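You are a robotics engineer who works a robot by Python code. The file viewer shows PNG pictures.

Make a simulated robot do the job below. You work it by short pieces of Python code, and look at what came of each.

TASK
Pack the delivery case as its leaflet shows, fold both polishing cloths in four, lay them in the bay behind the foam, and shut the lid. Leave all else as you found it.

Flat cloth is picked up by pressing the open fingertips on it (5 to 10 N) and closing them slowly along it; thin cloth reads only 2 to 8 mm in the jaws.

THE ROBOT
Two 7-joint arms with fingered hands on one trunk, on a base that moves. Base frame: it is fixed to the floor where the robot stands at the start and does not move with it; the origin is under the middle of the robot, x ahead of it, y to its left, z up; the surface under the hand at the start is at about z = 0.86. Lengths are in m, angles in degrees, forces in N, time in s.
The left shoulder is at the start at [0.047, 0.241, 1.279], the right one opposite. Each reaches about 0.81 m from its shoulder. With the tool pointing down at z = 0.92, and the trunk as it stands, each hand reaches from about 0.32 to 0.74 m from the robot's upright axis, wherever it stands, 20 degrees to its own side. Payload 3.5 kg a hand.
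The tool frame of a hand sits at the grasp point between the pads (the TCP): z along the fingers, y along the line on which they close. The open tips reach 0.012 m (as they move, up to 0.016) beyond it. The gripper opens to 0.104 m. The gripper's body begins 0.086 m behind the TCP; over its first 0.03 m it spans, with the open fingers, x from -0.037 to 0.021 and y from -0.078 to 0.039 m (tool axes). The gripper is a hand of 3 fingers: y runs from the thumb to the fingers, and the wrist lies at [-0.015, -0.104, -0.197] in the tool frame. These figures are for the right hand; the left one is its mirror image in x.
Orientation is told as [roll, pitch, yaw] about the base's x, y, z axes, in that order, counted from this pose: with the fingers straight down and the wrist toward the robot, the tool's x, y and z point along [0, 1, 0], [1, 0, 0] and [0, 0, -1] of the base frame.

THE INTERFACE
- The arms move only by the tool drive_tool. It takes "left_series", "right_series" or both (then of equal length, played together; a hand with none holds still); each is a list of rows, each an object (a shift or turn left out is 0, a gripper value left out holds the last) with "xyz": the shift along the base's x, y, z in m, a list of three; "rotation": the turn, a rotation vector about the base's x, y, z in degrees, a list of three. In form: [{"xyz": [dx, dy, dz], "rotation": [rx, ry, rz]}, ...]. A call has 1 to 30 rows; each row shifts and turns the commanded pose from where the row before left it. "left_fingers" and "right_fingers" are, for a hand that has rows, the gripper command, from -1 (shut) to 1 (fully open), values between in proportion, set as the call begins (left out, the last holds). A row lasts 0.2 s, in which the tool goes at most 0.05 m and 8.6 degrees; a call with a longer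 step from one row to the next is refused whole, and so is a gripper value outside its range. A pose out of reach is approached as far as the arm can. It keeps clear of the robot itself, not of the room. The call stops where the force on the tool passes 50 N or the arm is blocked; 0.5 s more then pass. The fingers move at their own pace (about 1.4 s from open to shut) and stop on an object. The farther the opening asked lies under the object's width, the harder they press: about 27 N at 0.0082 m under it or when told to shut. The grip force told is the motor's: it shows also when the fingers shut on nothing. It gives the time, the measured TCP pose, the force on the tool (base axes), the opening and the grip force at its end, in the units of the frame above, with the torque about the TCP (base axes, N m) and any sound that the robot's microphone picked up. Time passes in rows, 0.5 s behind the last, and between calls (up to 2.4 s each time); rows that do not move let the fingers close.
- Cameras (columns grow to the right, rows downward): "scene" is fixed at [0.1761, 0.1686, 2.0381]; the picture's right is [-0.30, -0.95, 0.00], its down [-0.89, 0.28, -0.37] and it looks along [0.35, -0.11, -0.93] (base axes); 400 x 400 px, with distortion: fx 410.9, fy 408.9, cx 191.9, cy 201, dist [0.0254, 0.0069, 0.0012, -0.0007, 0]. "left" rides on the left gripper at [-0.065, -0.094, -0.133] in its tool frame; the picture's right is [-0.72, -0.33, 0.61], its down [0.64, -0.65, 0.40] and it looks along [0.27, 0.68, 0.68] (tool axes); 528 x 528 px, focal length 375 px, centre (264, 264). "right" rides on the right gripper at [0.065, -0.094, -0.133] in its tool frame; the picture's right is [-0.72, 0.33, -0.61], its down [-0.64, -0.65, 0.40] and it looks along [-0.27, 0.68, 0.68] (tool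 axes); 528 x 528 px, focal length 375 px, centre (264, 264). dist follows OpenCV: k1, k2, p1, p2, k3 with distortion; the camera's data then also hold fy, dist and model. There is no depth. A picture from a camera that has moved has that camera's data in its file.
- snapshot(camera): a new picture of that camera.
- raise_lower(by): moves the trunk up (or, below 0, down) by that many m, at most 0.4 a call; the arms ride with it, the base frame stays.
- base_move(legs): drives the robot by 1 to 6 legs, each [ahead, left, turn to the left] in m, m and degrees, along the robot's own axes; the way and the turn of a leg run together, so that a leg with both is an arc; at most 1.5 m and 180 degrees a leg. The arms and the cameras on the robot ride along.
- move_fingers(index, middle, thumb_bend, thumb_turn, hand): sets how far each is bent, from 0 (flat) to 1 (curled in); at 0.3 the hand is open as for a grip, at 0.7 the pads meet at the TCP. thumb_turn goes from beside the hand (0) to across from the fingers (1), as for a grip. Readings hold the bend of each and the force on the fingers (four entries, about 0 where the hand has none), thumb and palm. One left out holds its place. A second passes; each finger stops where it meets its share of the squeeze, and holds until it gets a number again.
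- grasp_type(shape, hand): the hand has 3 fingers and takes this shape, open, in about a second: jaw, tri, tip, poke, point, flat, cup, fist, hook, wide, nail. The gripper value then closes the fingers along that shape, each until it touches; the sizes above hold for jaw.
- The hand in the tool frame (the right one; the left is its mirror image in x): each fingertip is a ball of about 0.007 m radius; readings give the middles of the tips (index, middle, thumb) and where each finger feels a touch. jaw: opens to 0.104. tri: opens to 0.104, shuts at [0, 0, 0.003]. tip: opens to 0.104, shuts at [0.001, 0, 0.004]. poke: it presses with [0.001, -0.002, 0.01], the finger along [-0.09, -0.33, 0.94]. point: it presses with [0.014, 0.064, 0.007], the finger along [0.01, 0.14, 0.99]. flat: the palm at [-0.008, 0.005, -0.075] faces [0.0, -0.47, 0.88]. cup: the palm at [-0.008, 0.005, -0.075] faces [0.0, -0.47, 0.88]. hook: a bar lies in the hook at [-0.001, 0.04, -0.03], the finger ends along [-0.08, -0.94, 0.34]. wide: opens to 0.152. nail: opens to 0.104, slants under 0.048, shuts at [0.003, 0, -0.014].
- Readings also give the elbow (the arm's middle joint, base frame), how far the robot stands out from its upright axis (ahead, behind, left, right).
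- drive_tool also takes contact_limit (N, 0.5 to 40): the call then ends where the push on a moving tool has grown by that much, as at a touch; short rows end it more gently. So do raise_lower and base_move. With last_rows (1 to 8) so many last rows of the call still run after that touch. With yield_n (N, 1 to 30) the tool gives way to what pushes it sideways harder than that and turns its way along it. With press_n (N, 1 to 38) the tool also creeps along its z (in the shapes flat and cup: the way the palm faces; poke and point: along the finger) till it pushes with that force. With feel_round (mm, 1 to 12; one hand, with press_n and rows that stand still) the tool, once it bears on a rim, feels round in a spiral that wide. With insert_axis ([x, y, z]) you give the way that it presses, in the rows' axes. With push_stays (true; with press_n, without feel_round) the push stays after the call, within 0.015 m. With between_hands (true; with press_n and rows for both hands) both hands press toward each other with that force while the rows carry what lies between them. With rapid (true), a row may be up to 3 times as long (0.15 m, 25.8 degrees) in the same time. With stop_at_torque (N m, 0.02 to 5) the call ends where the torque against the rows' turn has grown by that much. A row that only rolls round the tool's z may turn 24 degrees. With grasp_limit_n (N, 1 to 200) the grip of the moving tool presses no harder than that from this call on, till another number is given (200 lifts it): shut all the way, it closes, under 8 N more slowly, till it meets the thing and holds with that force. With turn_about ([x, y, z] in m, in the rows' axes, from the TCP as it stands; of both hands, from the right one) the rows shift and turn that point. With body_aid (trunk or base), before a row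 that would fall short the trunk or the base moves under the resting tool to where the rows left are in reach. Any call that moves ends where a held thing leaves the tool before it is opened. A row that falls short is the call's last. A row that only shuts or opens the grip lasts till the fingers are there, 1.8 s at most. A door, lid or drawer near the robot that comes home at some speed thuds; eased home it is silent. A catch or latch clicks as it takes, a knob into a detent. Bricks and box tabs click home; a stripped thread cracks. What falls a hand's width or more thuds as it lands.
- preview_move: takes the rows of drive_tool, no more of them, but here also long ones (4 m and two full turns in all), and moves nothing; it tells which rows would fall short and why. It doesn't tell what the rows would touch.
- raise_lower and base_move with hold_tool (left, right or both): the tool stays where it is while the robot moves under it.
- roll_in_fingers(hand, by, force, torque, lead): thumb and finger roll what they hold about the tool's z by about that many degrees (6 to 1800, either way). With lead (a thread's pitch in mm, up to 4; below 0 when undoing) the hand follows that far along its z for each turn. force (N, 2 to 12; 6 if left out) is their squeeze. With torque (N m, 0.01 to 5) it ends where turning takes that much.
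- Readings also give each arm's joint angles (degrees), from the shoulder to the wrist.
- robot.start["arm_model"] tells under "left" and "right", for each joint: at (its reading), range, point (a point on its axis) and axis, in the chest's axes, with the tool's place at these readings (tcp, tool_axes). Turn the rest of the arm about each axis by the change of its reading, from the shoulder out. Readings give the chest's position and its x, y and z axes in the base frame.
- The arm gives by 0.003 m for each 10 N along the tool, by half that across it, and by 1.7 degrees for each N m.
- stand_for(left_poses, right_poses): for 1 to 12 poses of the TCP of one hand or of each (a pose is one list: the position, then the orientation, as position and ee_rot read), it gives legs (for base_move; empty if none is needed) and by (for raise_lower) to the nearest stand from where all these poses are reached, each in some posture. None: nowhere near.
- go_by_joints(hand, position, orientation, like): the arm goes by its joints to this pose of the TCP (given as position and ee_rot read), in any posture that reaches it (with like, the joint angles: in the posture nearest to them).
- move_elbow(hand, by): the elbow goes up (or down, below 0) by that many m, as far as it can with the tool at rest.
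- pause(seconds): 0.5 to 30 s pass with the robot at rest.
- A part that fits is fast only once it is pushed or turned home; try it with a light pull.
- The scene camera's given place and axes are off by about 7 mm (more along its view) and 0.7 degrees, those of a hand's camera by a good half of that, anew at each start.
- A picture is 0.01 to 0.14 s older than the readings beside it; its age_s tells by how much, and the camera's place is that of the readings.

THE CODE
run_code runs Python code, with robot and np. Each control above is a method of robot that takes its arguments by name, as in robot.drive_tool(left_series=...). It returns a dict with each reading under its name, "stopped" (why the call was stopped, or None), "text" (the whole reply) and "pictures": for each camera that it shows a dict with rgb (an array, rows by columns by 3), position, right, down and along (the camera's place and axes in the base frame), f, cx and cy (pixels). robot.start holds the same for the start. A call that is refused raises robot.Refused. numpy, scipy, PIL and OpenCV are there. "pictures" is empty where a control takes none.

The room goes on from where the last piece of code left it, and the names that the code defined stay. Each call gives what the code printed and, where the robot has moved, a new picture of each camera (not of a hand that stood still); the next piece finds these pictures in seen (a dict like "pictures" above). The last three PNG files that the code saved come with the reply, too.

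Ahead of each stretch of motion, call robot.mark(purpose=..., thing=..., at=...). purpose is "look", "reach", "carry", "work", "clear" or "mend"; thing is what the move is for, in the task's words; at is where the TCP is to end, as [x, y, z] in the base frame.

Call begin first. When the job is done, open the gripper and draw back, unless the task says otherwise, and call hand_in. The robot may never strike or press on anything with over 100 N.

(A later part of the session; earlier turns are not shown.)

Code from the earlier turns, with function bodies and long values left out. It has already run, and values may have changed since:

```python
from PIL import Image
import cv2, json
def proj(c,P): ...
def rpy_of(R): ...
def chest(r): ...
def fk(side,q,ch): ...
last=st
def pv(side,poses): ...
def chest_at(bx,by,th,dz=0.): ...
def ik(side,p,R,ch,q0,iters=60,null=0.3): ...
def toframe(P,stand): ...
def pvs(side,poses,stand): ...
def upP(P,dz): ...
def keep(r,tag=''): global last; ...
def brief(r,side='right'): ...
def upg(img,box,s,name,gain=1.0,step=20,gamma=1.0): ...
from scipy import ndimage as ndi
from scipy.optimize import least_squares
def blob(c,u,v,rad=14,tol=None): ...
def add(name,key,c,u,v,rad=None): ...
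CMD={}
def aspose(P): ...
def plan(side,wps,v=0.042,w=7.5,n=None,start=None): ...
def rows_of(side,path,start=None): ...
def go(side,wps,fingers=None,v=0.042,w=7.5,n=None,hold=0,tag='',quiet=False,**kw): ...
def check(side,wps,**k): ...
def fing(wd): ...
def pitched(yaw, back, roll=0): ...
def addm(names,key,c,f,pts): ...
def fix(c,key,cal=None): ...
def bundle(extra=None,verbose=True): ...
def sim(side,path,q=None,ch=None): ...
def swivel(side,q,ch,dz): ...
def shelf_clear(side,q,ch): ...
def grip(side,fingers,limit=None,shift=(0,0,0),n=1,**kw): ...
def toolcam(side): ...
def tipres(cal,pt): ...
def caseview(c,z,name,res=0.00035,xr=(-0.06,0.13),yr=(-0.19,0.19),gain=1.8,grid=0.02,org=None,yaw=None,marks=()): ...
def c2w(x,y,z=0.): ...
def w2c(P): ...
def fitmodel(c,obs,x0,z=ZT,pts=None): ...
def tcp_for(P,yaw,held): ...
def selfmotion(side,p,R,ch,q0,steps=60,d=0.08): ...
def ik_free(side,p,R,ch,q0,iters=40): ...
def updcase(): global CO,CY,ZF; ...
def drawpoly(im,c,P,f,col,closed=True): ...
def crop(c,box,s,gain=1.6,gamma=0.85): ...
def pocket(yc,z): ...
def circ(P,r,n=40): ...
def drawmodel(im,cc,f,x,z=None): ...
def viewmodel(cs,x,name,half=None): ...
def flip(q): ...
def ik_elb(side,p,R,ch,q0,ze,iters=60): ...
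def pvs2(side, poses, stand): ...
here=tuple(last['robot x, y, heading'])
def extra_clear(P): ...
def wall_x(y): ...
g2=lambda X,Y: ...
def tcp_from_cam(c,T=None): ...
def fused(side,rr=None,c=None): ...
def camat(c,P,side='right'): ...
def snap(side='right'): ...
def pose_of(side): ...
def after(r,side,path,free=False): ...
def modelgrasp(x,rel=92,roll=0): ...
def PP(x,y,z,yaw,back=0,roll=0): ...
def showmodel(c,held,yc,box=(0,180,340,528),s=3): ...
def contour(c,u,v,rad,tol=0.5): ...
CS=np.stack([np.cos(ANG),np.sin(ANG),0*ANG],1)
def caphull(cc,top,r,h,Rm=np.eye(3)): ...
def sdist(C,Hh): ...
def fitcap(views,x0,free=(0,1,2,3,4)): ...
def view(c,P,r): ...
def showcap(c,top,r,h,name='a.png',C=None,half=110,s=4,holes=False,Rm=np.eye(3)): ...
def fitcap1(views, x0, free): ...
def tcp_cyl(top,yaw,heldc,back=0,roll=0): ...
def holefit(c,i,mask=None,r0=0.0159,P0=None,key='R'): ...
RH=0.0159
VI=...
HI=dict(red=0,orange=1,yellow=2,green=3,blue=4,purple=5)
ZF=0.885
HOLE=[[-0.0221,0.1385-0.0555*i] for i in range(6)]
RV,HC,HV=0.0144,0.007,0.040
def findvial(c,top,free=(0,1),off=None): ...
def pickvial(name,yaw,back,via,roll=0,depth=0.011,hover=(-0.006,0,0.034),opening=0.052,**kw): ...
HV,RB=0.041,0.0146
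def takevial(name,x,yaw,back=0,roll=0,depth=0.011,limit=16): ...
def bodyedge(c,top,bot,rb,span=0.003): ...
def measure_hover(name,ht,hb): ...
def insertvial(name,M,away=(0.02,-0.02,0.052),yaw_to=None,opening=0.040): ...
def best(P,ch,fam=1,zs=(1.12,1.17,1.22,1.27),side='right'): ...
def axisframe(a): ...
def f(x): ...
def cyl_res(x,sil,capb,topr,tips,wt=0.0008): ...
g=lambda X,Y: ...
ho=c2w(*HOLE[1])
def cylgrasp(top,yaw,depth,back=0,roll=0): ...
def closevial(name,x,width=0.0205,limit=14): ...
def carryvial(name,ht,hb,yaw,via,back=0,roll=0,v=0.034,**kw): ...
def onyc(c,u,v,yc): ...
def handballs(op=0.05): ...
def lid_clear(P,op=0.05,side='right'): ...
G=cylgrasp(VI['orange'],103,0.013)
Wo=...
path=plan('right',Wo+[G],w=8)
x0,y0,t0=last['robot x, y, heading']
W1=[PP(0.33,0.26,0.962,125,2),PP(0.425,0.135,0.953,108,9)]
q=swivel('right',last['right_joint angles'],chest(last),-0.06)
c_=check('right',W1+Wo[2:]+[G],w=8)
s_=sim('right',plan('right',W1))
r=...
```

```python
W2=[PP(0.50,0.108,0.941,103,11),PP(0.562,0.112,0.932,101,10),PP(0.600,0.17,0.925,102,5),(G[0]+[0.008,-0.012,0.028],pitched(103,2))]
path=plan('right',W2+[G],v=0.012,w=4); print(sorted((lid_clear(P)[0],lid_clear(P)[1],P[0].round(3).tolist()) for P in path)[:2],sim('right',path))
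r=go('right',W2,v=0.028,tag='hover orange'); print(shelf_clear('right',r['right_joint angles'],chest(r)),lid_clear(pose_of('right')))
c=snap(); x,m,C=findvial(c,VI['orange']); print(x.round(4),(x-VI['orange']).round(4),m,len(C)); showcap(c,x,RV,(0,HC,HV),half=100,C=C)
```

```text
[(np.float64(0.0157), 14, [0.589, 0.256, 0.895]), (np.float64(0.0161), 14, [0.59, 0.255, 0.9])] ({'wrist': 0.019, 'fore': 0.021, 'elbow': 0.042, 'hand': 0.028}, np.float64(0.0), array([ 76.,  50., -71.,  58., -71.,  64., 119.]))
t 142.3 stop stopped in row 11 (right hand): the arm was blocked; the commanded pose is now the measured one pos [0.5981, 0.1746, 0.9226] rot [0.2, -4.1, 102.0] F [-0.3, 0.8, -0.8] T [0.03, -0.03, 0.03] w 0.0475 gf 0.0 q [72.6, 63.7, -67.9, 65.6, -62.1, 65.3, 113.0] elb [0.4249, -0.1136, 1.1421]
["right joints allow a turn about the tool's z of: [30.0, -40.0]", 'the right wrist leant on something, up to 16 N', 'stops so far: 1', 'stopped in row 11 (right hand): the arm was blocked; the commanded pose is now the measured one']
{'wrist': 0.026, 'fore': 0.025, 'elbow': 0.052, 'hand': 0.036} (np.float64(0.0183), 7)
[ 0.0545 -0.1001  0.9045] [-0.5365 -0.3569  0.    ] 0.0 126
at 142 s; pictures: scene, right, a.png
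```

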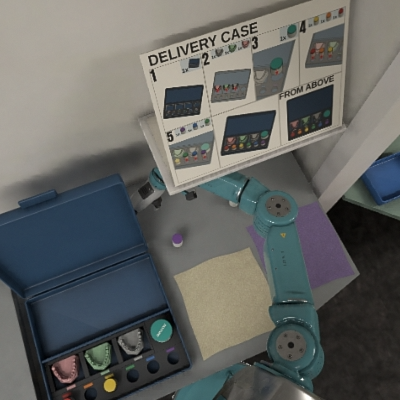

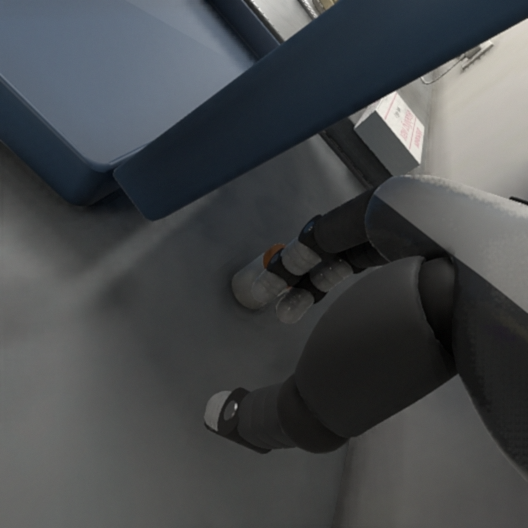

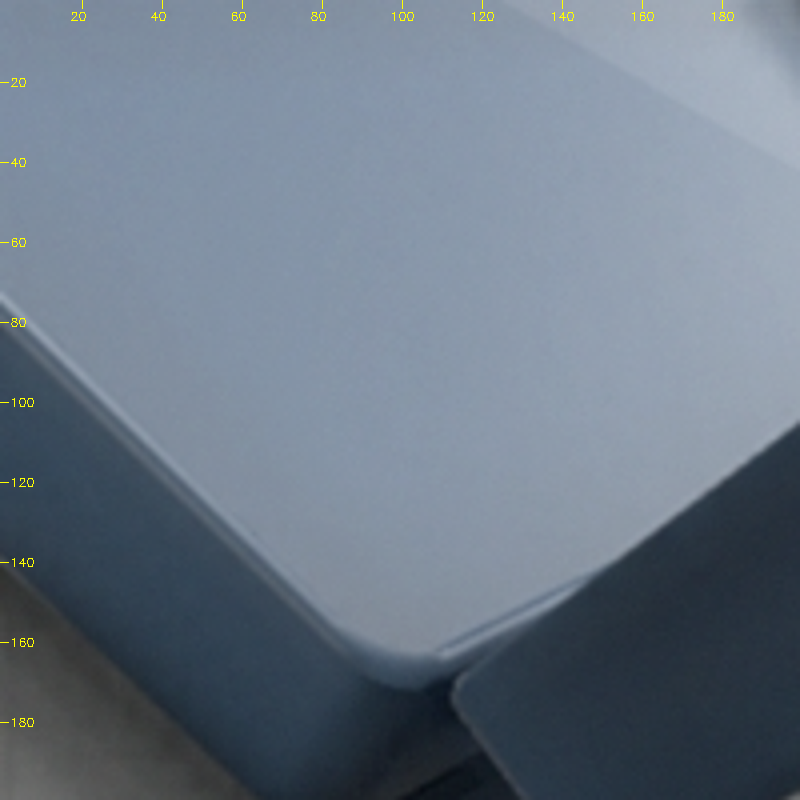

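```python
R30=c; print(last['text'].split('\n')[-6:])
p,R,pts,ax=fk('right',last['right_joint angles'],chest(last)); print(pts[3:].round(3),ax[4:].round(2))
for nme in['R0','R1','R2','R3','R4','R7','R10','R11','R14','R18','R22','R23','R24','R30','L0','L1']:
    cq=fix(globals()[nme],nme[0]); out=[]
    for xx in(0.6,0.66,0.72):
        zz=[z for z in np.arange(0.9,1.2,0.01) if (lambda uv:(uv>0).all() and (uv<528).all())(proj(cq,[xx,0.1,z])[0])]
        out.append((round(max(zz),2),proj(cq,[xx,0.1,max(zz)])[0].round(0).tolist()) if zz else None)
    print(nme,cq['position'].round(2),out)
```

```text
['robot x, y, heading: [-0.0773, 0.0923, 44.9]', 'stands out: [0.594, 0.24, 0.594, 0.584]', 'chest position: [-0.0453, 0.1217, 1.1997]', 'chest axes: [[0.703, 0.6989, -0.132], [-0.705, 0.7092, 0.0003], [0.0939, 0.0928, 0.9912]]', 'stops so far: 1', 'stopped in row 11 (right hand): the arm was blocked; the commanded pose is now the measured one']
[[ 0.425 -0.114  1.14 ]
 [ 0.508 -0.072  1.128]
 [ 0.641  0.061  1.111]
 [ 0.633  0.097  1.07 ]] [[ 0.7   0.7  -0.09]
 [-0.52  0.6   0.61]
 [-0.14  0.64 -0.75]]
R0 [0.25 0.11 1.33] [(np.float64(1.19), [302.0, 90.0]), (np.float64(1.19), [317.0, 71.0]), (np.float64(1.19), [328.0, 55.0])]
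R1 [0.08 0.32 1.33] [(np.float64(1.16), [526.0, 377.0]), (np.float64(1.15), [524.0, 359.0]), (np.float64(1.14), [522.0, 345.0])]
R2 [0.39 0.05 1.09] [(np.float64(1.09), [519.0, 172.0]), (np.float64(1.08), [515.0, 201.0]), (np.float64(1.08), [528.0, 212.0])]
R3 [0.48 0.13 1.04] [(np.float64(1.0), [502.0, 420.0]), (np.float64(1.0), [521.0, 370.0]), (np.float64(0.99), [512.0, 351.0])]
R4 [0.5  0.15 1.03] [(np.float64(0.98), [498.0, 518.0]), (np.float64(0.97), [515.0, 427.0]), (np.float64(0.96), [523.0, 383.0])]
R7 [0.3 0.1 1.1] [(np.float64(0.98), [515.0, 515.0]), (np.float64(0.96), [519.0, 513.0]), (np.float64(0.94), [522.0, 512.0])]
R10 [0.5  0.07 1.1 ] [None, None, None]
R11 [0.7  0.   1.03] [None, None, None]
R14 [ 0.5  -0.09  1.06] [None, None, None]
R18 [ 0.38 -0.03  1.07] [(np.float64(1.04), [509.0, 144.0]), (np.float64(1.03), [527.0, 185.0]), (np.float64(1.01), [526.0, 220.0])]
R22 [0.45 0.05 1.06] [(np.float64(1.06), [500.0, 10.0]), (np.float64(1.06), [527.0, 51.0]), (np.float64(1.05), [523.0, 87.0])]
R23 [0.54 0.1  1.04] [(np.float64(1.04), [380.0, 51.0]), (np.float64(1.05), [422.0, 4.0]), (np.float64(1.05), [412.0, 11.0])]
R24 [0.55 0.01 1.07] [None, None, None]
R30 [0.56 0.06 1.05] [(np.float64(1.02), [476.0, 462.0]), None, None]
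L0 [0.23 0.35 1.41] [(np.float64(1.09), [508.0, 4.0]), (np.float64(1.08), [470.0, 2.0]), (np.float64(1.07), [440.0, 1.0])]
L1 [-0.06  0.51  1.41] [None, None, None]
at 142 s; pictures: none, as the robot has not moved
```

```python
_sc0=shelf_clear
def shelf_clear(side,q,ch):
    out=_sc0(side,q,ch); p,R,pts,ax=fk(side,q,ch)
    def d(P):
        ye=0.110+0.085*(P[0]-0.52)
        return np.linalg.norm([max(0,(1.19-0.533*(P[0]-0.522)-P[2])*0.882,0.52-P[0]),max(0,P[1]-ye,ye-0.06-P[1])])
    w=min(d(pts[5]+t*ax[5]) for t in(-0.02,0,0.02))-0.037
    f=min(d(pts[5]-t*ax[4]*np.sign((pts[5]-pts[4])@ax[4])) for t in np.linspace(0,0.28,20))-0.037
    out['under']=round(float(min(w,f)),3); return out
print('now',shelf_clear('right',last['right_joint angles'],chest(last)))
CMD.pop('right',None)
G=cylgrasp(VI['orange'],100,0.013)
W2=[PP(0.598,0.187,0.914,101,15),(G[0]+[0.006,-0.018,0.017],pitched(100,21))]
W3=[(G[0]+[0.002,-0.003,0.009],pitched(100,15)),(G[0]+[0,0,0.001],pitched(100,6)),G]
path=plan('right',W2+W3,v=0.008,w=2.5); q=np.array(last['right_joint angles'])
for P in path:
    q=ik('right',P[0],P[1],chest(last),q,iters=12,null=0)[0]; s_=shelf_clear('right',q,chest(last))
    tips=[P[0]+P[1]@np.array(t) for t in last['right_fingertips']]; o=np.array(VI['orange'])
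    tc=min(np.linalg.norm([max(0,np.linalg.norm((t-o)[:2])-RB),max(0,t[2]-o[2])])-0.007 for t in tips)
    print(P[0].round(3),rpy_of(P[1]).round(0)[1],s_['under'],s_['fore'],lid_clear(P),round(tc,4))
print(check('right',W2+W3,v=0.02,w=5))
```

```text
now {'wrist': 0.026, 'fore': 0.025, 'elbow': 0.052, 'hand': 0.036, 'under': -0.029}
[0.599 0.175 0.921] -5.0 -0.026 0.028 (np.float64(0.0192), 7) 0.0315
[0.599 0.176 0.919] -8.0 -0.021 0.033 (np.float64(0.0208), 7) 0.0299
[0.599 0.179 0.917] -10.0 -0.015 0.038 (np.float64(0.0219), 5) 0.0275
[0.598 0.182 0.915] -13.0 -0.009 0.044 (np.float64(0.0223), 5) 0.0244
[0.598 0.188 0.914] -15.0 -0.003 0.05 (np.float64(0.0227), 5) 0.0198
[0.598 0.195 0.914] -17.0 0.001 0.054 (np.float64(0.0219), 7) 0.0142
[0.597 0.203 0.913] -18.0 0.003 0.057 (np.float64(0.0213), 7) 0.0102
[0.597 0.211 0.913] -19.0 0.005 0.06 (np.float64(0.0214), 7) 0.0084
[0.596 0.219 0.913] -20.0 0.008 0.062 (np.float64(0.0219), 7) 0.0086
[0.596 0.227 0.913] -21.0 0.009 0.064 (np.float64(0.0223), 7) 0.0087
[0.595 0.235 0.913] -21.0 0.011 0.065 (np.float64(0.0225), 7) 0.0086
[0.594 0.242 0.911] -21.0 0.012 0.066 (np.float64(0.0224), 11) 0.0079
[0.593 0.249 0.908] -18.0 0.011 0.063 (np.float64(0.0215), 11) 0.0068
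[0.591 0.253 0.905] -16.0 0.01 0.06 (np.float64(0.0206), 11) 0.0078
[0.59  0.254 0.902] -13.0 0.009 0.056 (np.float64(0.0199), 11) 0.0088
[0.59  0.256 0.9  ] -11.0 0.01 0.053 (np.float64(0.0189), 13) 0.0101
[0.589 0.256 0.898] -8.0 0.012 0.05 (np.float64(0.0177), 13) 0.011
[0.589 0.256 0.896] -6.0 0.013 0.046 (np.float64(0.0168), 13) 0.0111
[0.589 0.256 0.896] -4.0 0.011 0.042 (np.float64(0.016), 13) 0.0113
[0.589 0.256 0.895] -1.0 0.01 0.038 (np.float64(0.0138), 14) 0.0112
[0.589 0.256 0.895] 0.0 0.01 0.036 (np.float64(0.0127), 14) 0.0112
(11, 'every row is in reach')
at 142 s; pictures: scene
```

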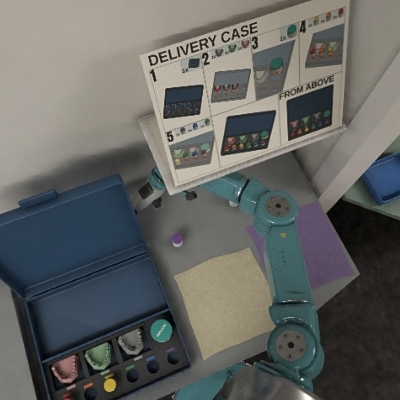

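```python
robot.mark(purpose='mend',thing='orange vial',at=G[0].tolist())
r=go('right',W2,v=0.016,w=4.5,tag='hover orange2'); print(shelf_clear('right',r['right_joint angles'],chest(r)),lid_clear(pose_of('right')))
if not r['stopped']:
    c=snap(); x,m,C=findvial(c,VI['orange']); print(x.round(4),(x-VI['orange']).round(4),m,len(C)); showcap(c,x,RV,(0,HC,HV),half=100,C=C)
```

```text
t 144.2 stop None pos [0.5952, 0.2383, 0.9137] rot [0.2, -21.2, 99.8] F [-1.1, -0.4, 0.4] T [0.01, -0.01, -0.01] w 0.0475 gf 0.1 q [64.1, 57.8, -60.8, 59.7, -47.2, 57.2, 101.0] elb [0.4203, -0.0934, 1.1074]
["right joints allow a turn about the tool's z of: [30.0, -30.0]", 'stops so far: 1']
{'wrist': 0.074, 'fore': 0.066, 'elbow': 0.068, 'hand': 0.088, 'under': 0.01} (np.float64(0.0229), 7)
[0.5925 0.2577 0.9045] [0.0015 0.0009 0.    ] 0.3 144
at 144 s; pictures: scene, right, a.png
```

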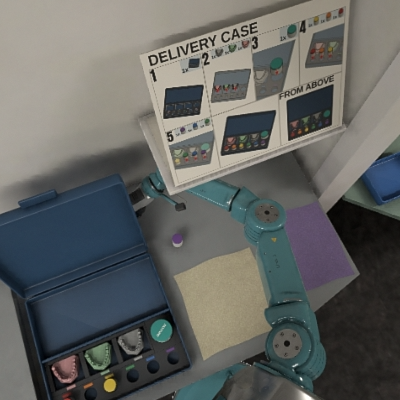

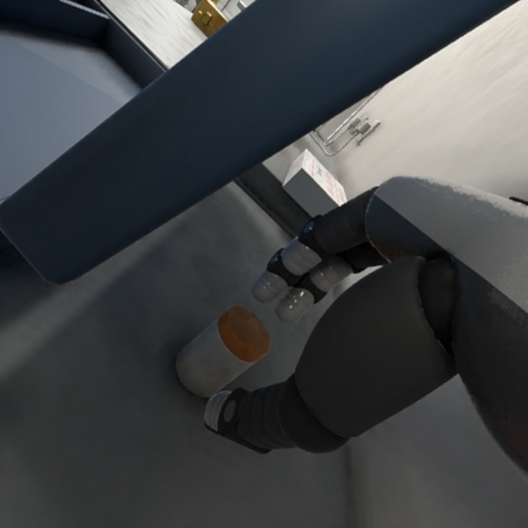

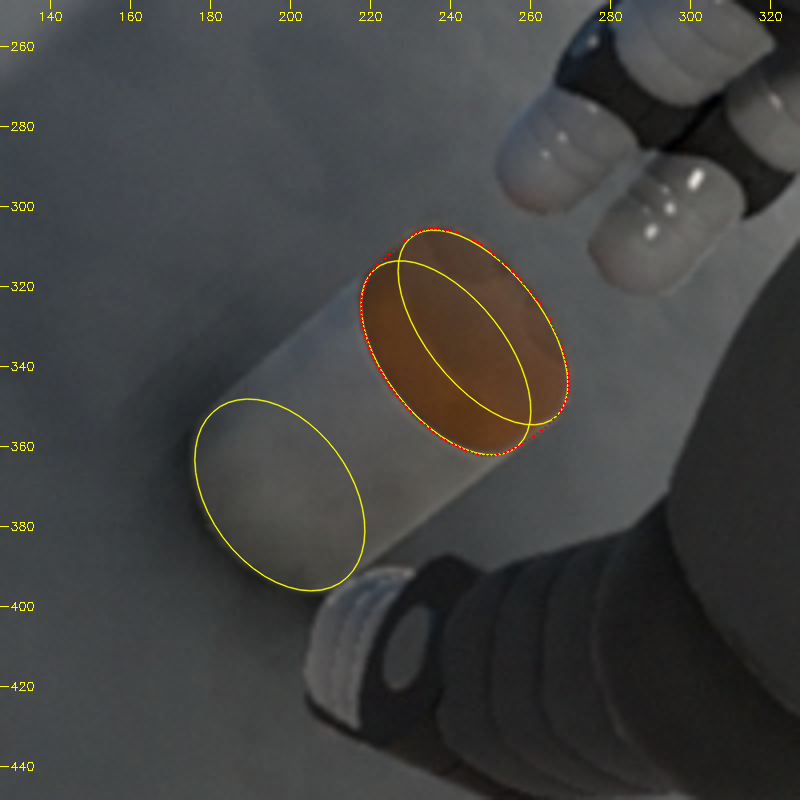

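```python
VI['orange']=list((x+np.array(VI['orange']))/2)
G=cylgrasp(VI['orange'],100,0.013)
W3=[(G[0]+[0.002,-0.003,0.009],pitched(100,15)),(G[0]+[0,0,0.001],pitched(100,6)),G]
robot.mark(purpose='reach',thing='orange vial',at=G[0].tolist())
r=go('right',W3,v=0.014,w=4,tag='at orange'); print(shelf_clear('right',r['right_joint angles'],chest(r)),lid_clear(pose_of('right')))
if not r['stopped']:
    c=snap(); x,m,C=findvial(c,VI['orange']); p,R=c['tcp']; off=R.T@(x-p); print(off.round(4),m)
    if abs(off[0]+0.002)<0.0018 and abs(off[1])<0.004: ht,hb=closevial('orange',x,0.02)
    else: showcap(c,x,RV,(0,HC,HV),half=100,C=C)
```

```text
t 146.1 stop None pos [0.5901, 0.2584, 0.8945] rot [-0.1, 0.0, 100.1] F [-0.1, 0.6, 0.3] T [0.04, -0.04, -0.01] w 0.0475 gf 0.1 q [77.7, 51.0, -75.4, 60.0, -69.6, 59.5, 122.6] elb [0.4316, -0.046, 1.1308]
["right joints allow a turn about the tool's z of: [20.0, -20.0]", 'stops so far: 1']
{'wrist': 0.061, 'fore': 0.037, 'elbow': 0.043, 'hand': 0.062, 'under': 0.01} (np.float64(0.0136), 14)
[-0.0024  0.0005 -0.0096] 0.19
t 147.4 stop None pos [0.5903, 0.2587, 0.8945] rot [-0.1, 0.0, 100.1] F [0.5, -0.4, -0.8] T [-0.02, 0.03, -0.01] w 0.0249 gf 9.9 q [77.7, 50.9, -75.4, 59.9, -69.5, 59.5, 122.5] elb [0.4316, -0.046, 1.1308]
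  tips [[0.0058, 0.019, 0.0039], [-0.0116, 0.0202, 0.0029], [0.0005, -0.0191, 0.0032]] ff [5.5, 3.3, 0.0, 0.0, 8.2, 0.1] ["right joints allow a turn about the tool's z of: [20.0, -20.0]", 'stops so far: 1'] {'right_touch': [[0.0041, 0.0153, 0.0036], [-0.0098, 0.015, 0.003], [-0.0017, -0.0138, 0.0028]]}
in hand [-0.003   0.0021 -0.0097] 0.27 86 lean mm [-0.3 -0.8] 28
at 147 s; pictures: scene, right, a.png
```

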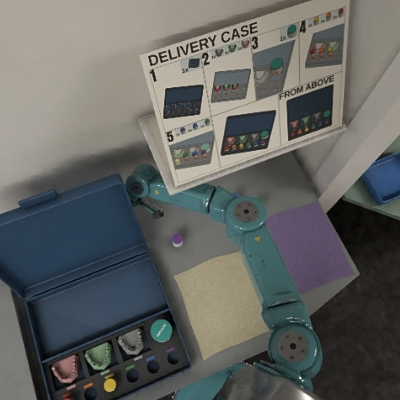

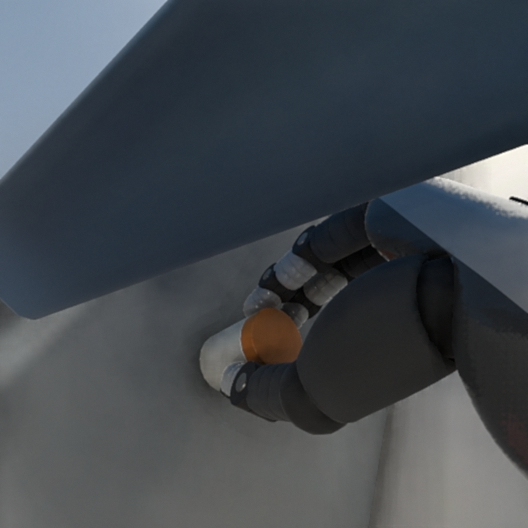

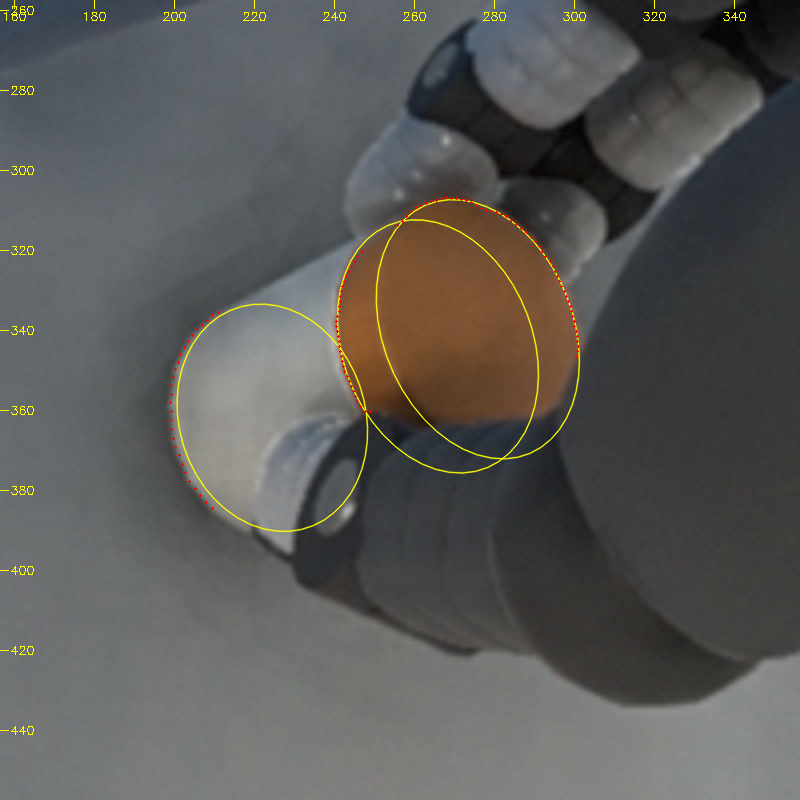

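```python
def arcfit(c,P0,r0,span,mask=None,amax=85,skipthumb=True):
    cc=fix(c,'R'); g=cv2.GaussianBlur(np.sqrt(c['rgb'].astype(np.float32))*16,(0,0),0.7)
    d=cc['position']-P0; a0=np.arctan2(d[1],d[0]); pts=[]; rr=np.arange(r0-span,r0+span+1e-6,0.0001)
    for a in a0+np.radians(np.arange(-amax,amax+1,4)):
        P=P0+np.outer(rr,[np.cos(a),np.sin(a),0]); uv=proj(cc,P).astype(np.float32); m=uv[len(rr)//2]
        if uv.min()<1 or uv.max()>526 or (skipthumb and m[0]>211 and m[1]>372): continue
        v=cv2.remap(g,uv[:,0][None],uv[:,1][None],cv2.INTER_LINEAR)[0]
        dd=np.linalg.norm(np.gradient(ndi.gaussian_filter1d(v,2,axis=0),axis=0),axis=1)
        if mask is not None: dd[mask[uv[:,1].astype(int),uv[:,0].astype(int)]>0]=0
        k=np.argmax(dd[3:-3])+3
        if dd[k]>0.9 and dd[k-1]>0 and dd[k+1]>0 and dd[k]>=max(dd[k-1],dd[k+1]): pts.append(P[k])
    pts=np.array(pts)
    if len(pts)<8: return P0,0,np.zeros((0,2))
    s=least_squares(lambda x:np.linalg.norm(pts[:,:2]-x,axis=1)-r0,P0[:2],loss='cauchy',f_scale=0.0002,x_scale=0.001)
    return np.r_[s.x,P0[2]],int((np.abs(s.fun)<0.0004).sum()),proj(cc,pts)
def measure_hover(name,ht,hb):
    c=snap(); p,R=c['tcp']; cc=fix(c,'R'); i=HI[name]
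    t,m,C=findvial(c,p+R@ht); b0=p+R@hb; b0[:2]+=(t-(p+R@ht))[:2]
    b,n,E=arcfit(c,b0,RB,0.0022); b,n,E=arcfit(c,b,RB,0.0014)
    mask=np.zeros((528,528),np.uint8)
    cv2.fillConvexPoly(mask,cv2.convexHull(proj(cc,np.vstack([t+(RB+0.0016)*CS,b+(RB+0.0016)*CS])).round().astype(np.int32)),1)
    H0=c2w(*HOLE[i],ZF); H,nh,E2=arcfit(c,H0,RH,0.004,mask); H,nh,E2=arcfit(c,H,RH,0.0018,mask)
    print('hole off map',((H-H0)[:2]*1000).round(1),nh,'bottom-hole mm',((b-H)*1000).round(1),n,'top-hole',((t-H)[:2]*1000).round(1),m)
    im,f=crop(c,(150,300,310,440),6,1.6,0.7)
    drawpoly(im,cc,H+RH*CS,f,(0,255,0)); drawpoly(im,cc,b+RB*CS,f,(255,255,0)); drawpoly(im,cc,t+RV*CS,f,(255,255,0))
    for a in np.vstack([E,E2]): X,Y=f(*a); cv2.circle(im,(int(X),int(Y)),1,(255,0,0),-1)
    Image.fromarray(im).save('a.png')
    return c,t,b,H
def carryvial(name,ht,hb,yaw,via,back=0,roll=0,v=0.034,start_only=False,**kw):
    R=pitched(yaw,back,roll); h=c2w(*HOLE[HI[name]],ZF)
    Q=(h+[0,0,0.009]-R@hb,R)
    W=via+[(Q[0]+np.array([0.008,-0.006,0.032]),R),Q]
    c_=check('right',W+[(Q[0]-[0,0,0.023],R)],v=v,w=8); s_=sim('right',plan('right',W)); print(c_,s_)
    assert 'every' in c_[1] and min(s_[0].values())>0.004
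    robot.mark(purpose='carry',thing=name+' vial',at=(Q[0]-[0,0,0.022]).tolist())
    r=go('right',W,v=v,w=8,tag='hover hole '+name,**kw); print(r['right_finger forces'],r['right_fingertips'])
    if r['stopped']: return None
    return measure_hover(name,ht,hb)
p,R=pose_of('right')
Wx=[(p+[0,0,0.006],pitched(100,6)),(p+[0.002,-0.004,0.011],pitched(100,16)),PP(0.596,0.225,0.907,100,22),PP(0.594,0.15,0.912,100,23),PP(0.562,0.113,0.942,101,23),PP(0.50,0.112,0.955,103,19),PP(0.43,0.135,0.96,108,11)]
path=plan('right',Wx,v=0.01,w=3); print(sim('right',path),sorted((lid_clear(P,0.03)[0],lid_clear(P,0.03)[1]) for P in path)[:2],check('right',Wx,v=0.028,w=6))
print(min((P[0]+P[1]@hb)[2]-RB*np.sin(np.radians(abs(rpy_of(P[1])[1]))) for P in path))
```

```text
({'wrist': 0.017, 'fore': 0.026, 'elbow': 0.044, 'hand': 0.025, 'under': 0.007}, np.float64(0.0), array([ 45.,  93., -52., 116., -52.,  44., 118.])) [(np.float64(0.0145), 14), (np.float64(0.0164), 13)] (15, 'every row is in reach')
0.8650402204282096
at 147 s; pictures: scene
```

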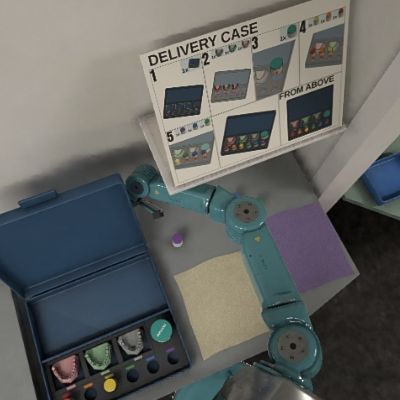

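```python
Wx[0]=(p+[0,0,0.008],pitched(100,5)); Wx[1]=(p+[0.002,-0.004,0.012],pitched(100,16)); Wx[2]=PP(0.596,0.225,0.908,100,23)
robot.mark(purpose='carry',thing='orange vial',at=[ho[0],ho[1],0.902])
r=go('right',Wx,v=0.028,w=6,tag='out orange'); print(r['right_finger forces'])
if not r['stopped']:
    M=carryvial('orange',ht,hb,152,[PP(0.31,0.28,0.968,130,3)],v=0.038)
```

```text
t 150.9 stop None pos [0.4301, 0.135, 0.9594] rot [0.1, -10.7, 108.1] F [0.2, -0.5, 0.1] T [-0.02, 0.03, -0.01] w 0.0226 gf 5.6 q [43.7, 92.9, -50.4, 115.5, -51.7, 44.2, 118.1] elb [0.3629, -0.2365, 1.2013]
["right joints allow a turn about the tool's z of: [20.0, -250.0]", 'stops so far: 1']
[3.0, 4.1, 0.1, 0.0, 6.4, 0.0]
(13, 'every row is in reach') ({'wrist': 0.031, 'fore': 0.031, 'elbow': 0.078, 'hand': 0.028, 'under': 0.026}, np.float64(0.0), array([ 70.,  13., -67.,  90., -95.,  75., 140.]))
t 153.8 stop None pos [0.1788, 0.4229, 0.9263] rot [-0.1, 0.0, 152.2] F [-0.5, -0.1, -0.7] T [0.01, 0.02, -0.02] w 0.0233 gf 6.5 q [71.2, 13.9, -69.1, 90.4, -93.2, 73.6, 140.6] elb [0.3635, 0.128, 1.0733]
["right joints allow a turn about the tool's z of: [20.0, -110.0]", 'stops so far: 1']
[2.3, 4.6, 0.0, 0.0, 5.7, 0.0] [[0.0056, 0.017, 0.0035], [-0.0113, 0.02, 0.003], [0.0003, -0.019, 0.0025]]
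hole off map [0.1 0.2] 35 bottom-hole mm [ 0.2 -0.5  9.2] 25 top-hole [0.5 1.9] 0.39
at 154 s; pictures: scene, right, a.png
```

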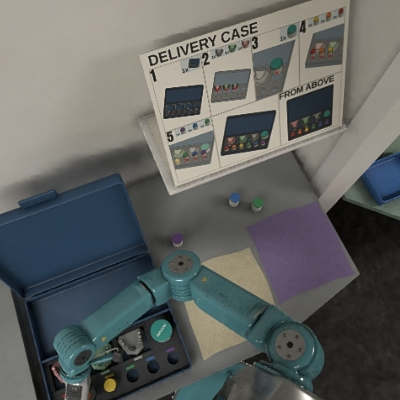

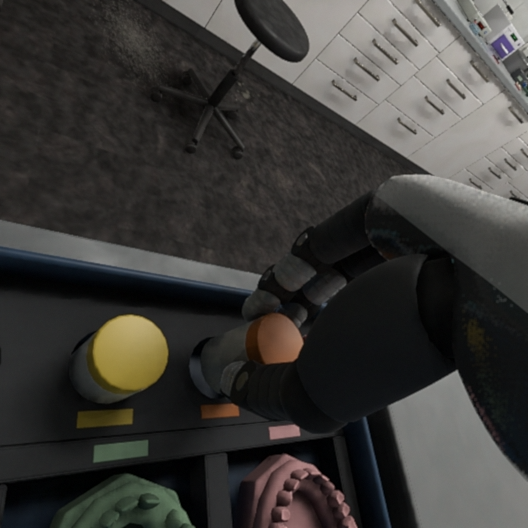

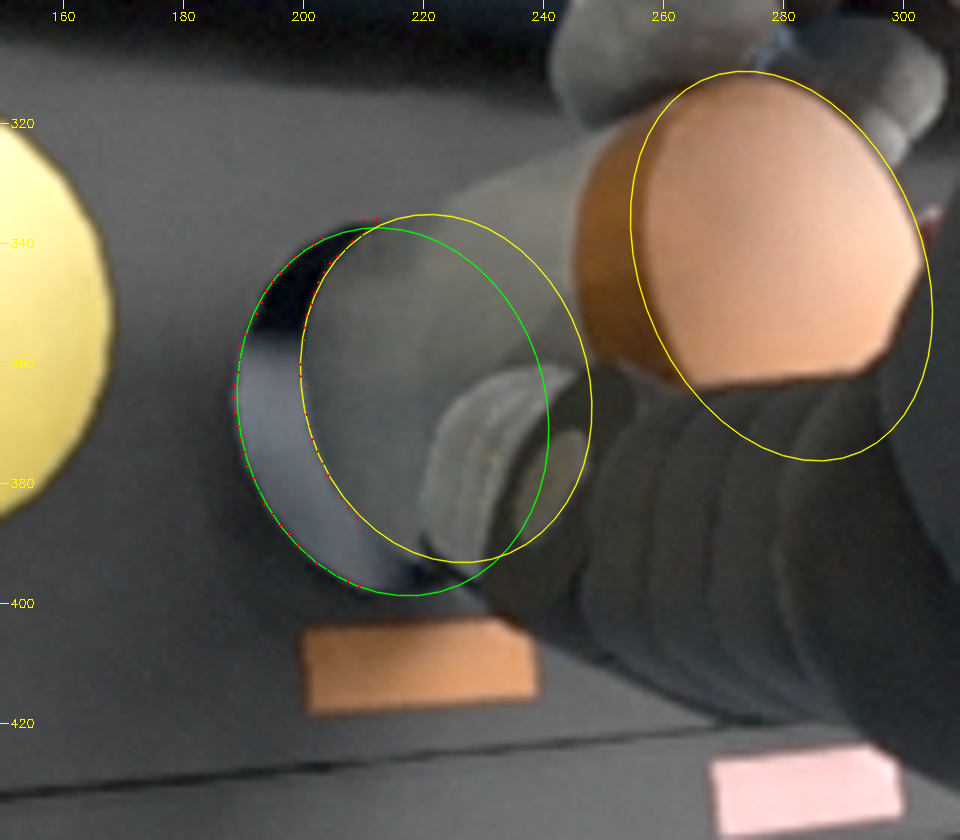

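```python
c,t,b,H=M
print(insertvial('orange',(c,t,b+0.12*(t-b)*[1,1,0],H),away=(0.022,-0.03,0.056),yaw_to=-4,opening=0.038))
```

```text
t 155.5 stop None pos [0.1786, 0.4231, 0.9021] rot [-0.2, -0.1, 152.1] F [0.0, -2.3, 2.8] T [0.02, 0.01, 0.0] w 0.0241 gf 8.5 q [69.0, 13.9, -70.3, 89.0, -94.6, 71.7, 138.5] elb [0.3601, 0.1224, 1.064]
bottom 0.8703 [2.0, 3.7, 0.0, 0.0, 5.7, 0.0]
t 156.4 stop None pos [0.1788, 0.4231, 0.9019] rot [-0.2, -0.1, 152.1] F [-0.6, 0.3, 0.0] T [0.02, -0.01, 0.01] w 0.0327 gf 0.1 q [69.1, 13.9, -70.3, 89.1, -94.6, 71.7, 138.6] elb [0.3601, 0.1224, 1.064]
  tips [[0.0061, 0.0227, 0.004], [-0.0121, 0.0253, 0.0024], [0.0002, -0.024, 0.0027]] ff [0.1, 0.0, 0.0, 0.0, 0.0, 0.1] ["right joints allow a turn about the tool's z of: [50.0, -100.0]", 'stops so far: 1'] {}
t 157.7 stop None pos [0.1994, 0.3935, 0.9579] rot [0.0, 0.1, 148.1] F [-0.3, -0.4, 0.0] T [-0.02, 0.02, -0.01] w 0.037 gf 0.1 q [72.7, 21.1, -66.1, 99.6, -91.8, 75.5, 147.5] elb [0.389, 0.0978, 1.0886]
["right joints allow a turn about the tool's z of: [20.0, -320.0]", 'stops so far: 1']
True
at 158 s; pictures: scene, right
```

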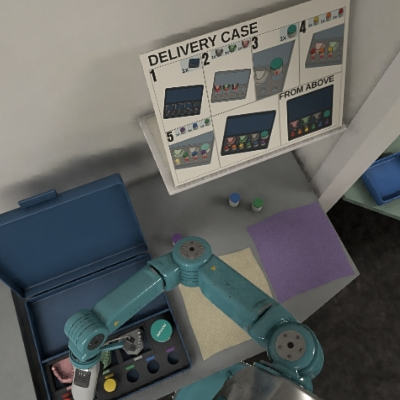

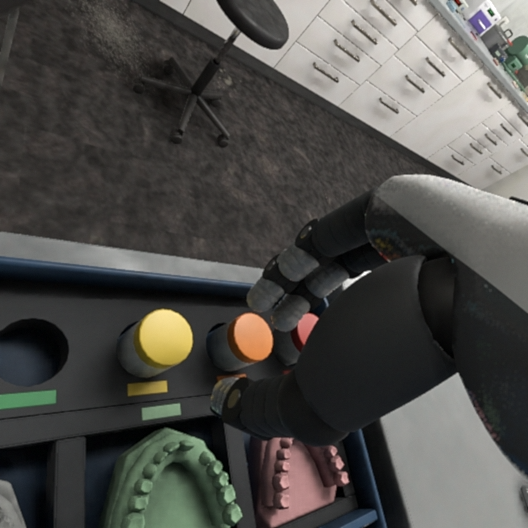

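```python
gv,bv,pv_=VI['green'],VI['blue'],VI['purple']; hg,hb_,hp=[c2w(*HOLE[i]) for i in(3,4,5)]
for y1,y2 in((-135,-60),(-150,-85),(-120,-40),(-110,-20),(-100,20)):
    s=[PP(0.36,0.17,0.965,(148+360+y1)/2),PP(0.47,-0.06,0.95,y1-12,8),PP(gv[0],gv[1],0.928,y1),PP(gv[0],gv[1],0.895,y1),PP(0.47,-0.1,0.95,y1,6),PP(0.35,0.13,0.968,(y1+y2)/2),PP(hg[0],hg[1],0.96,y2),PP(hg[0],hg[1],0.902,y2)]
    print(y1,y2,pvs2('right',s,here))
```

```text
-135 -60 right hand would fall short: row 5 (row 5: joint 3, 6 at its end (1 is at the shoulder); short by 0.021 m and 1.0 degrees; another posture of the arm reaches the last pose; with body_aid the robot looks for a place from which the rows are in reach)
-150 -85 right hand would fall short: row 5 (row 5: joint 3, 6 at its end (1 is at the shoulder); short by 0.006 m and 0.0 degrees; another posture of the arm reaches the last pose; with body_aid the robot looks for a place from which the rows are in reach)
-120 -40 right hand would fall short: row 5 (row 5: joint 3, 6 at its end (1 is at the shoulder); short by 0.035 m and 2.0 degrees; another posture of the arm reaches the last pose; with body_aid the robot looks for a place from which the rows are in reach)
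-110 -20 right hand would fall short: row 5, 7, 8 (row 5: joint 6 at its end (1 is at the shoulder); short by 0.047 m and 3.0 degrees; another posture of the arm reaches the last pose; with body_aid the robot looks for a place from which the rows are in reach)
-100 20 right hand would fall short: row 3, 5, 7, 8 (row 3: joint 3, 6 at its end (1 is at the shoulder); short by 0.051 m and 6.0 degrees; another posture of the arm reaches the last pose; with body_aid the robot looks for a place from which the rows are in reach)
at 158 s; pictures: scene
```

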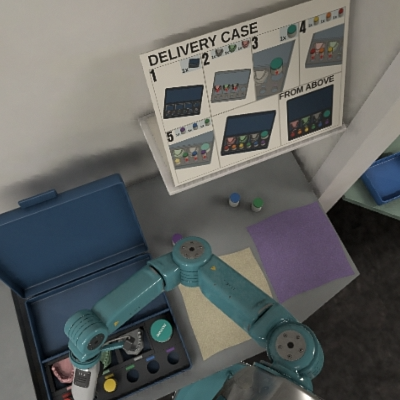

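```python
def trip(v,h,y0,y1,y2,first=False):
    return [PP(0.38,0.10 if v[1]<0 else 0.14,0.96,(y0+y1)/2),PP(v[0]-0.02,v[1]+0.01,0.93,y1,3),PP(v[0],v[1],0.895,y1),PP(v[0]-0.06,v[1]+0.03,0.95,y1,4),PP(0.34,0.14,0.968,(y1+y2)/2),PP(h[0],h[1],0.958,y2),PP(h[0],h[1],0.902,y2)]
for stand in[(-0.12,0.08,28),(-0.14,0.07,25),(-0.13,0.09,32),(-0.15,0.05,30)]:
    print(stand)
    for ys in(((225,300),(350,420),(395,440)),((225,280),(330,390),(390,450))):
        s=trip(gv,hg,140,*ys[0])+trip(bv,hb_,ys[0][1],*ys[1])+trip(pv_,hp,ys[1][1],*ys[2])
        print('  ',ys,pvs2('right',s,stand)[:200])
```

```text
(-0.12, 0.08, 28)
   ((225, 300), (350, 420), (395, 440)) every row is in reach
   ((225, 280), (330, 390), (390, 450)) every row is in reach
(-0.14, 0.07, 25)
   ((225, 300), (350, 420), (395, 440)) right hand would fall short: row 3, 6, 7 (row 3: the arm is stretched; short by 0.036 m and 3.0 degrees; another posture of the arm reaches the last pose; with body_aid the robot looks for a place fro
   ((225, 280), (330, 390), (390, 450)) right hand would fall short: row 3, 6, 7 (row 3: the arm is stretched; short by 0.036 m and 3.0 degrees; another posture of the arm reaches the last pose; with body_aid the robot looks for a place fro
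(-0.13, 0.09, 32)
   ((225, 300), (350, 420), (395, 440)) every row is in reach
   ((225, 280), (330, 390), (390, 450)) every row is in reach
(-0.15, 0.05, 30)
   ((225, 300), (350, 420), (395, 440)) right hand would fall short: row 3 (row 3: the arm is stretched; short by 0.021 m and 1.0 degrees; another posture of the arm reaches the last pose; with body_aid the robot looks for a place from whic
   ((225, 280), (330, 390), (390, 450)) right hand would fall short: row 3, 6, 7 (row 3: the arm is stretched; short by 0.021 m and 1.0 degrees; another posture of the arm reaches the last pose; with body_aid the robot looks for a place fro
at 158 s; pictures: scene
```

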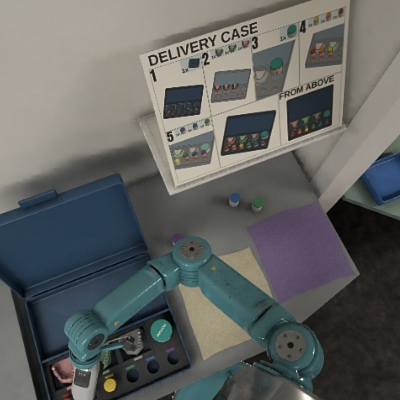

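```python
def drive_to(x,y,th,pre=None,**kw):
    x0,y0,t0=last['robot x, y, heading']; d=th-t0; m=np.radians(t0+d/2); k=np.sinc(np.radians(d/2)/np.pi)
    a=((x-x0)*np.cos(m)+(y-y0)*np.sin(m))/k; l=(-(x-x0)*np.sin(m)+(y-y0)*np.cos(m))/k
    r=keep(robot.base_move(legs=[[float(a),float(l),float(d)]],**kw),'base'); CMD.clear()
    print('base',r['robot x, y, heading'],r['stopped'],r['left_position'],r['right_position']); return r
robot.mark(purpose='reach',thing='green vial',at=[gv[0],gv[1],0.895])
r=drive_to(-0.115,0.08,29); here=tuple(r['robot x, y, heading'])
def pickvial(name,yaw,back,via,roll=0,depth=0.013,hover=(-0.006,0.004,0.033),opening=0.05,**kw):
    G=cylgrasp(VI[name],yaw,depth,back,roll)
    W=via+[(G[0]+np.array(hover),pitched(yaw,back+3,roll))]
    c_=check('right',W+[G],w=8); s_=sim('right',plan('right',W+[G])); print(c_,s_)
    assert 'every' in c_[1] and min(s_[0].values())>0.006
    robot.mark(purpose='reach',thing=name+' vial',at=G[0].tolist())
    r=go('right',W,fingers=fing(opening),w=8,tag='hover '+name,**kw)
    print(shelf_clear('right',r['right_joint angles'],chest(r)),r['right_fingertips'])
    c=snap(); x,m,C=findvial(c,VI[name]); print('vial',x.round(4),(x-VI[name]).round(4),m,len(C))
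    showcap(c,x,RV,(0,HC,HV),half=100,C=C); return c,x
c,x=pickvial('green',-135,0,[PP(0.35,0.10,0.958,172),PP(0.46,-0.08,0.94,208,4)])
```

```text
base [-0.1153, 0.0754, 29.1] None [-0.03, 0.6, 1.1954] [0.2362, 0.2923, 0.959]
(15, 'every row is in reach') ({'wrist': 0.004, 'fore': 0.005, 'elbow': 0.117, 'hand': 0.006, 'under': 0.006}, np.float64(0.0146), array([  94.,   46., -111.,   45.,  -86.,  107.,  -19.]))
Traceback (most recent call last):
  File "code112", line 19, in <module>
    c,x=pickvial('green',-135,0,[PP(0.35,0.10,0.958,172),PP(0.46,-0.08,0.94,208,4)])
        ~~~~~~~~^^^^^^^^^^^^^^^^^^^^^^^^^^^^^^^^^^^^^^^^^^^^^^^^^^^^^^^^^^^^^^^^^^^^
  File "code112", line 13, in pickvial
    assert 'every' in c_[1] and min(s_[0].values())>0.006
           ^^^^^^^^^^^^^^^^^^^^^^^^^^^^^^^^^^^^^^^^^^^^^^
AssertionError
at 159 s; pictures: scene, right, left
```

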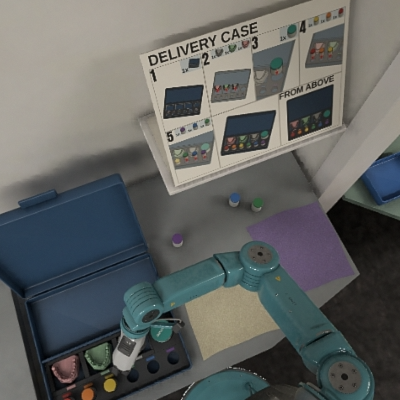

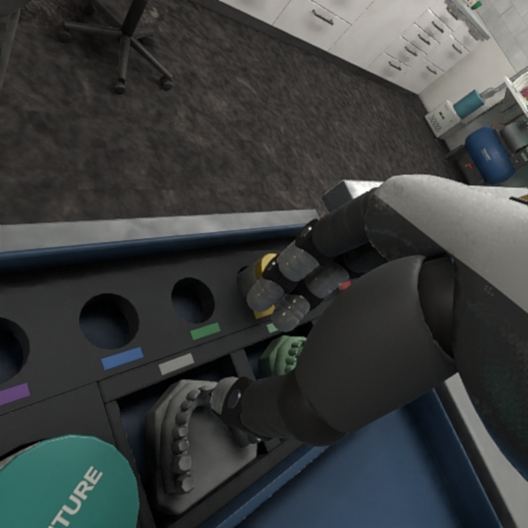

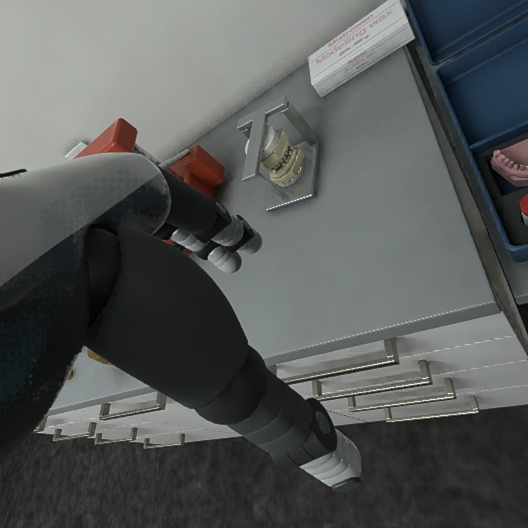

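```python
def pickvial(name,yaw,back,via,roll=0,depth=0.013,hover=(-0.006,0.004,0.031),opening=0.05,hback=10,**kw):
    G=cylgrasp(VI[name],yaw,depth,back,roll)
    W=via+[(G[0]+np.array(hover),pitched(yaw,back+hback,roll))]
    c_=check('right',W+[G],w=8); s_=sim('right',plan('right',W+[G],v=0.02,w=4)); print(c_,s_)
    if not('every' in c_[1] and min(s_[0].values())>0.012): return None,None
    robot.mark(purpose='reach',thing=name+' vial',at=G[0].tolist())
    r=go('right',W,fingers=fing(opening),w=8,tag='hover '+name,**kw)
    print(shelf_clear('right',r['right_joint angles'],chest(r)),r['right_fingertips'])
    c=snap(); x,m,C=findvial(c,VI[name]); print('vial',x.round(4),(x-VI[name]).round(4),m,len(C))
    showcap(c,x,RV,(0,HC,HV),half=100,C=C); return c,x
c,x=pickvial('green',-133,0,[PP(0.30,0.12,0.955,165),PP(0.39,-0.07,0.925,200,8),PP(0.48,-0.15,0.922,222,12)],hover=(-0.004,0.002,0.031))
```

```text
(17, 'every row is in reach') ({'wrist': 0.04, 'fore': 0.015, 'elbow': 0.108, 'hand': 0.044, 'under': 0.043}, np.float64(0.0115), array([  98.,   45., -121.,   46.,  -80.,  103.,  -20.]))
t 163.2 stop None pos [0.5374, -0.1536, 0.9252] rot [0.2, -9.9, -133.0] F [-0.6, -0.1, 0.8] T [0.04, 0.02, 0.01] w 0.0478 gf 0.0 q [96.6, 36.1, -123.3, 32.5, -81.7, 114.1, -27.4] elb [0.36, -0.1152, 1.1762]
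["right joints allow a turn about the tool's z of: [0.0, -160.0]", 'stops so far: 1']
{'wrist': 0.042, 'fore': 0.016, 'elbow': 0.109, 'hand': 0.045, 'under': 0.058} [[0.0066, 0.0314, 0.0039], [-0.0103, 0.0321, 0.0032], [0.0004, -0.0332, 0.003]]
vial [ 0.5414 -0.1556  0.9045] [0.0007 0.0001 0.    ] 0.34 90
at 163 s; pictures: scene, right, a.png
```

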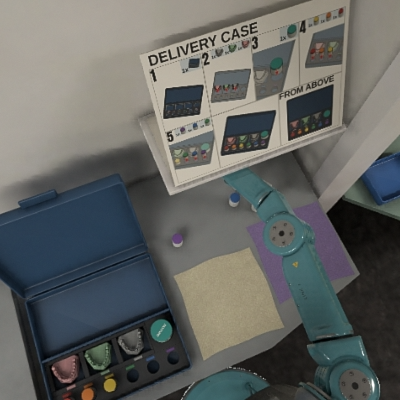

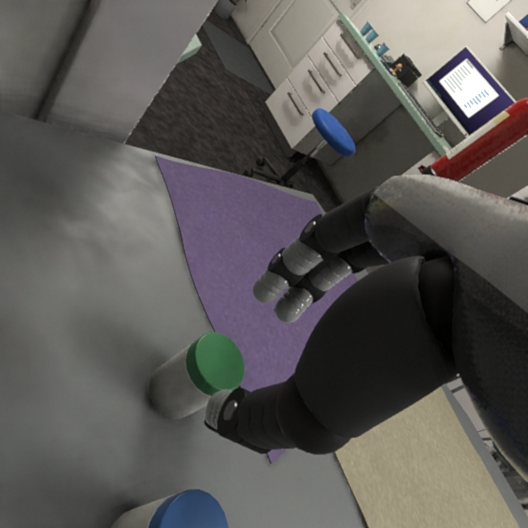

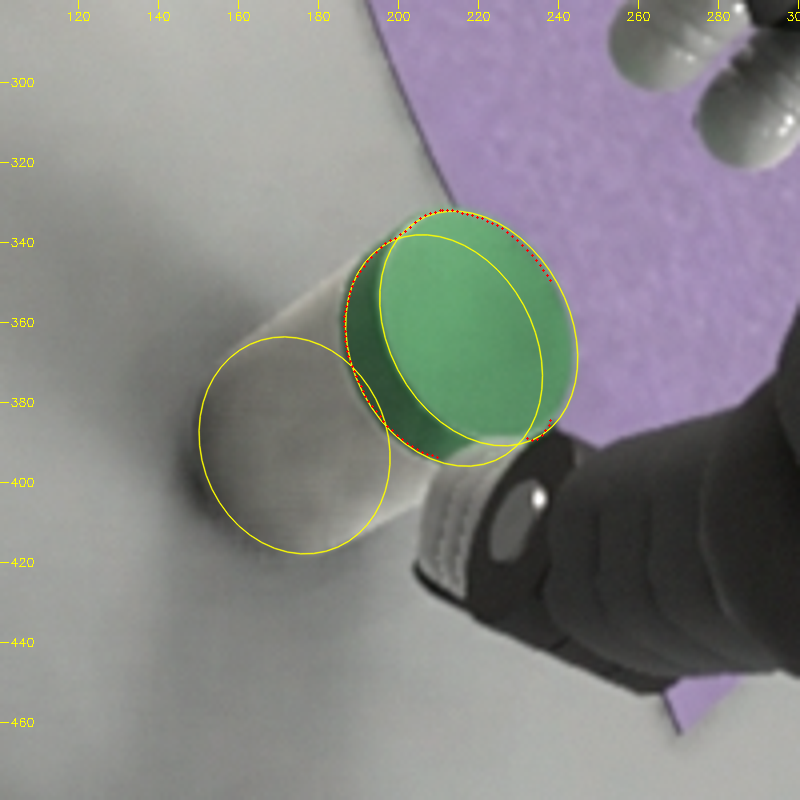

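```python
def cylgrasp(top,yaw,depth,back=0,roll=0):
    R=pitched(yaw,back,roll); return (np.array(top)-[0,0,depth]-R@np.array([-0.0012,0.0005,0.0038]),R)
def takevial(name,x,yaw,depth=0.013):
    VI[name]=list((np.array(VI[name])+x)/2); G=cylgrasp(VI[name],yaw,depth)
    r=go('right',[(G[0]+np.array([0,0,0.017]),pitched(yaw,5)),G],v=0.016,w=5,tag='at '+name)
    if r['stopped']: return None,None
    c=snap(); x,m,C=findvial(c,VI[name]); p,R=c['tcp']; off=R.T@(x-p); print('offset',off.round(4),m)
    if abs(off[0]+0.0012)<0.002 and abs(off[1])<0.004: return closevial(name,x,0.0195)
    showcap(c,x,RV,(0,HC,HV),half=100,C=C); return None,None
ht,hb=takevial('green',x,-133)
```

```text
t 164.3 stop None pos [0.5435, -0.1555, 0.8948] rot [0.1, -0.1, -132.7] F [-0.7, -0.2, -0.1] T [0.01, -0.01, 0.03] w 0.0478 gf 0.0 q [97.9, 44.8, -120.4, 45.9, -81.0, 103.7, -20.5] elb [0.354, -0.1612, 1.1837]
["right joints allow a turn about the tool's z of: [20.0, -160.0]", 'stops so far: 1']
offset [-0.0012  0.0003 -0.009 ] 0.28
t 165.9 stop None pos [0.5436, -0.1552, 0.895] rot [0.0, -0.2, -132.8] F [0.0, -0.5, 0.5] T [0.01, -0.01, -0.04] w 0.0261 gf 14.6 q [97.8, 44.7, -120.4, 45.7, -80.9, 103.8, -20.6] elb [0.3559, -0.1568, 1.186]
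  tips [[0.0058, 0.0182, 0.0035], [-0.0108, 0.0186, 0.005], [0.0012, -0.0176, 0.0024]] ff [6.7, 4.3, 0.1, 0.0, 11.9, 0.0] ["right joints allow a turn about the tool's z of: [20.0, -160.0]", 'stops so far: 1'] {'right_touch': [[0.0038, 0.0146, 0.003], [-0.0091, 0.0157, 0.003], [-0.0002, -0.0136, 0.0021]]}
in hand [-0.002   0.0021 -0.009 ] 0.22 72 lean mm [ 2.1 -0.7] 12
at 166 s; pictures: scene, right, a.png
```

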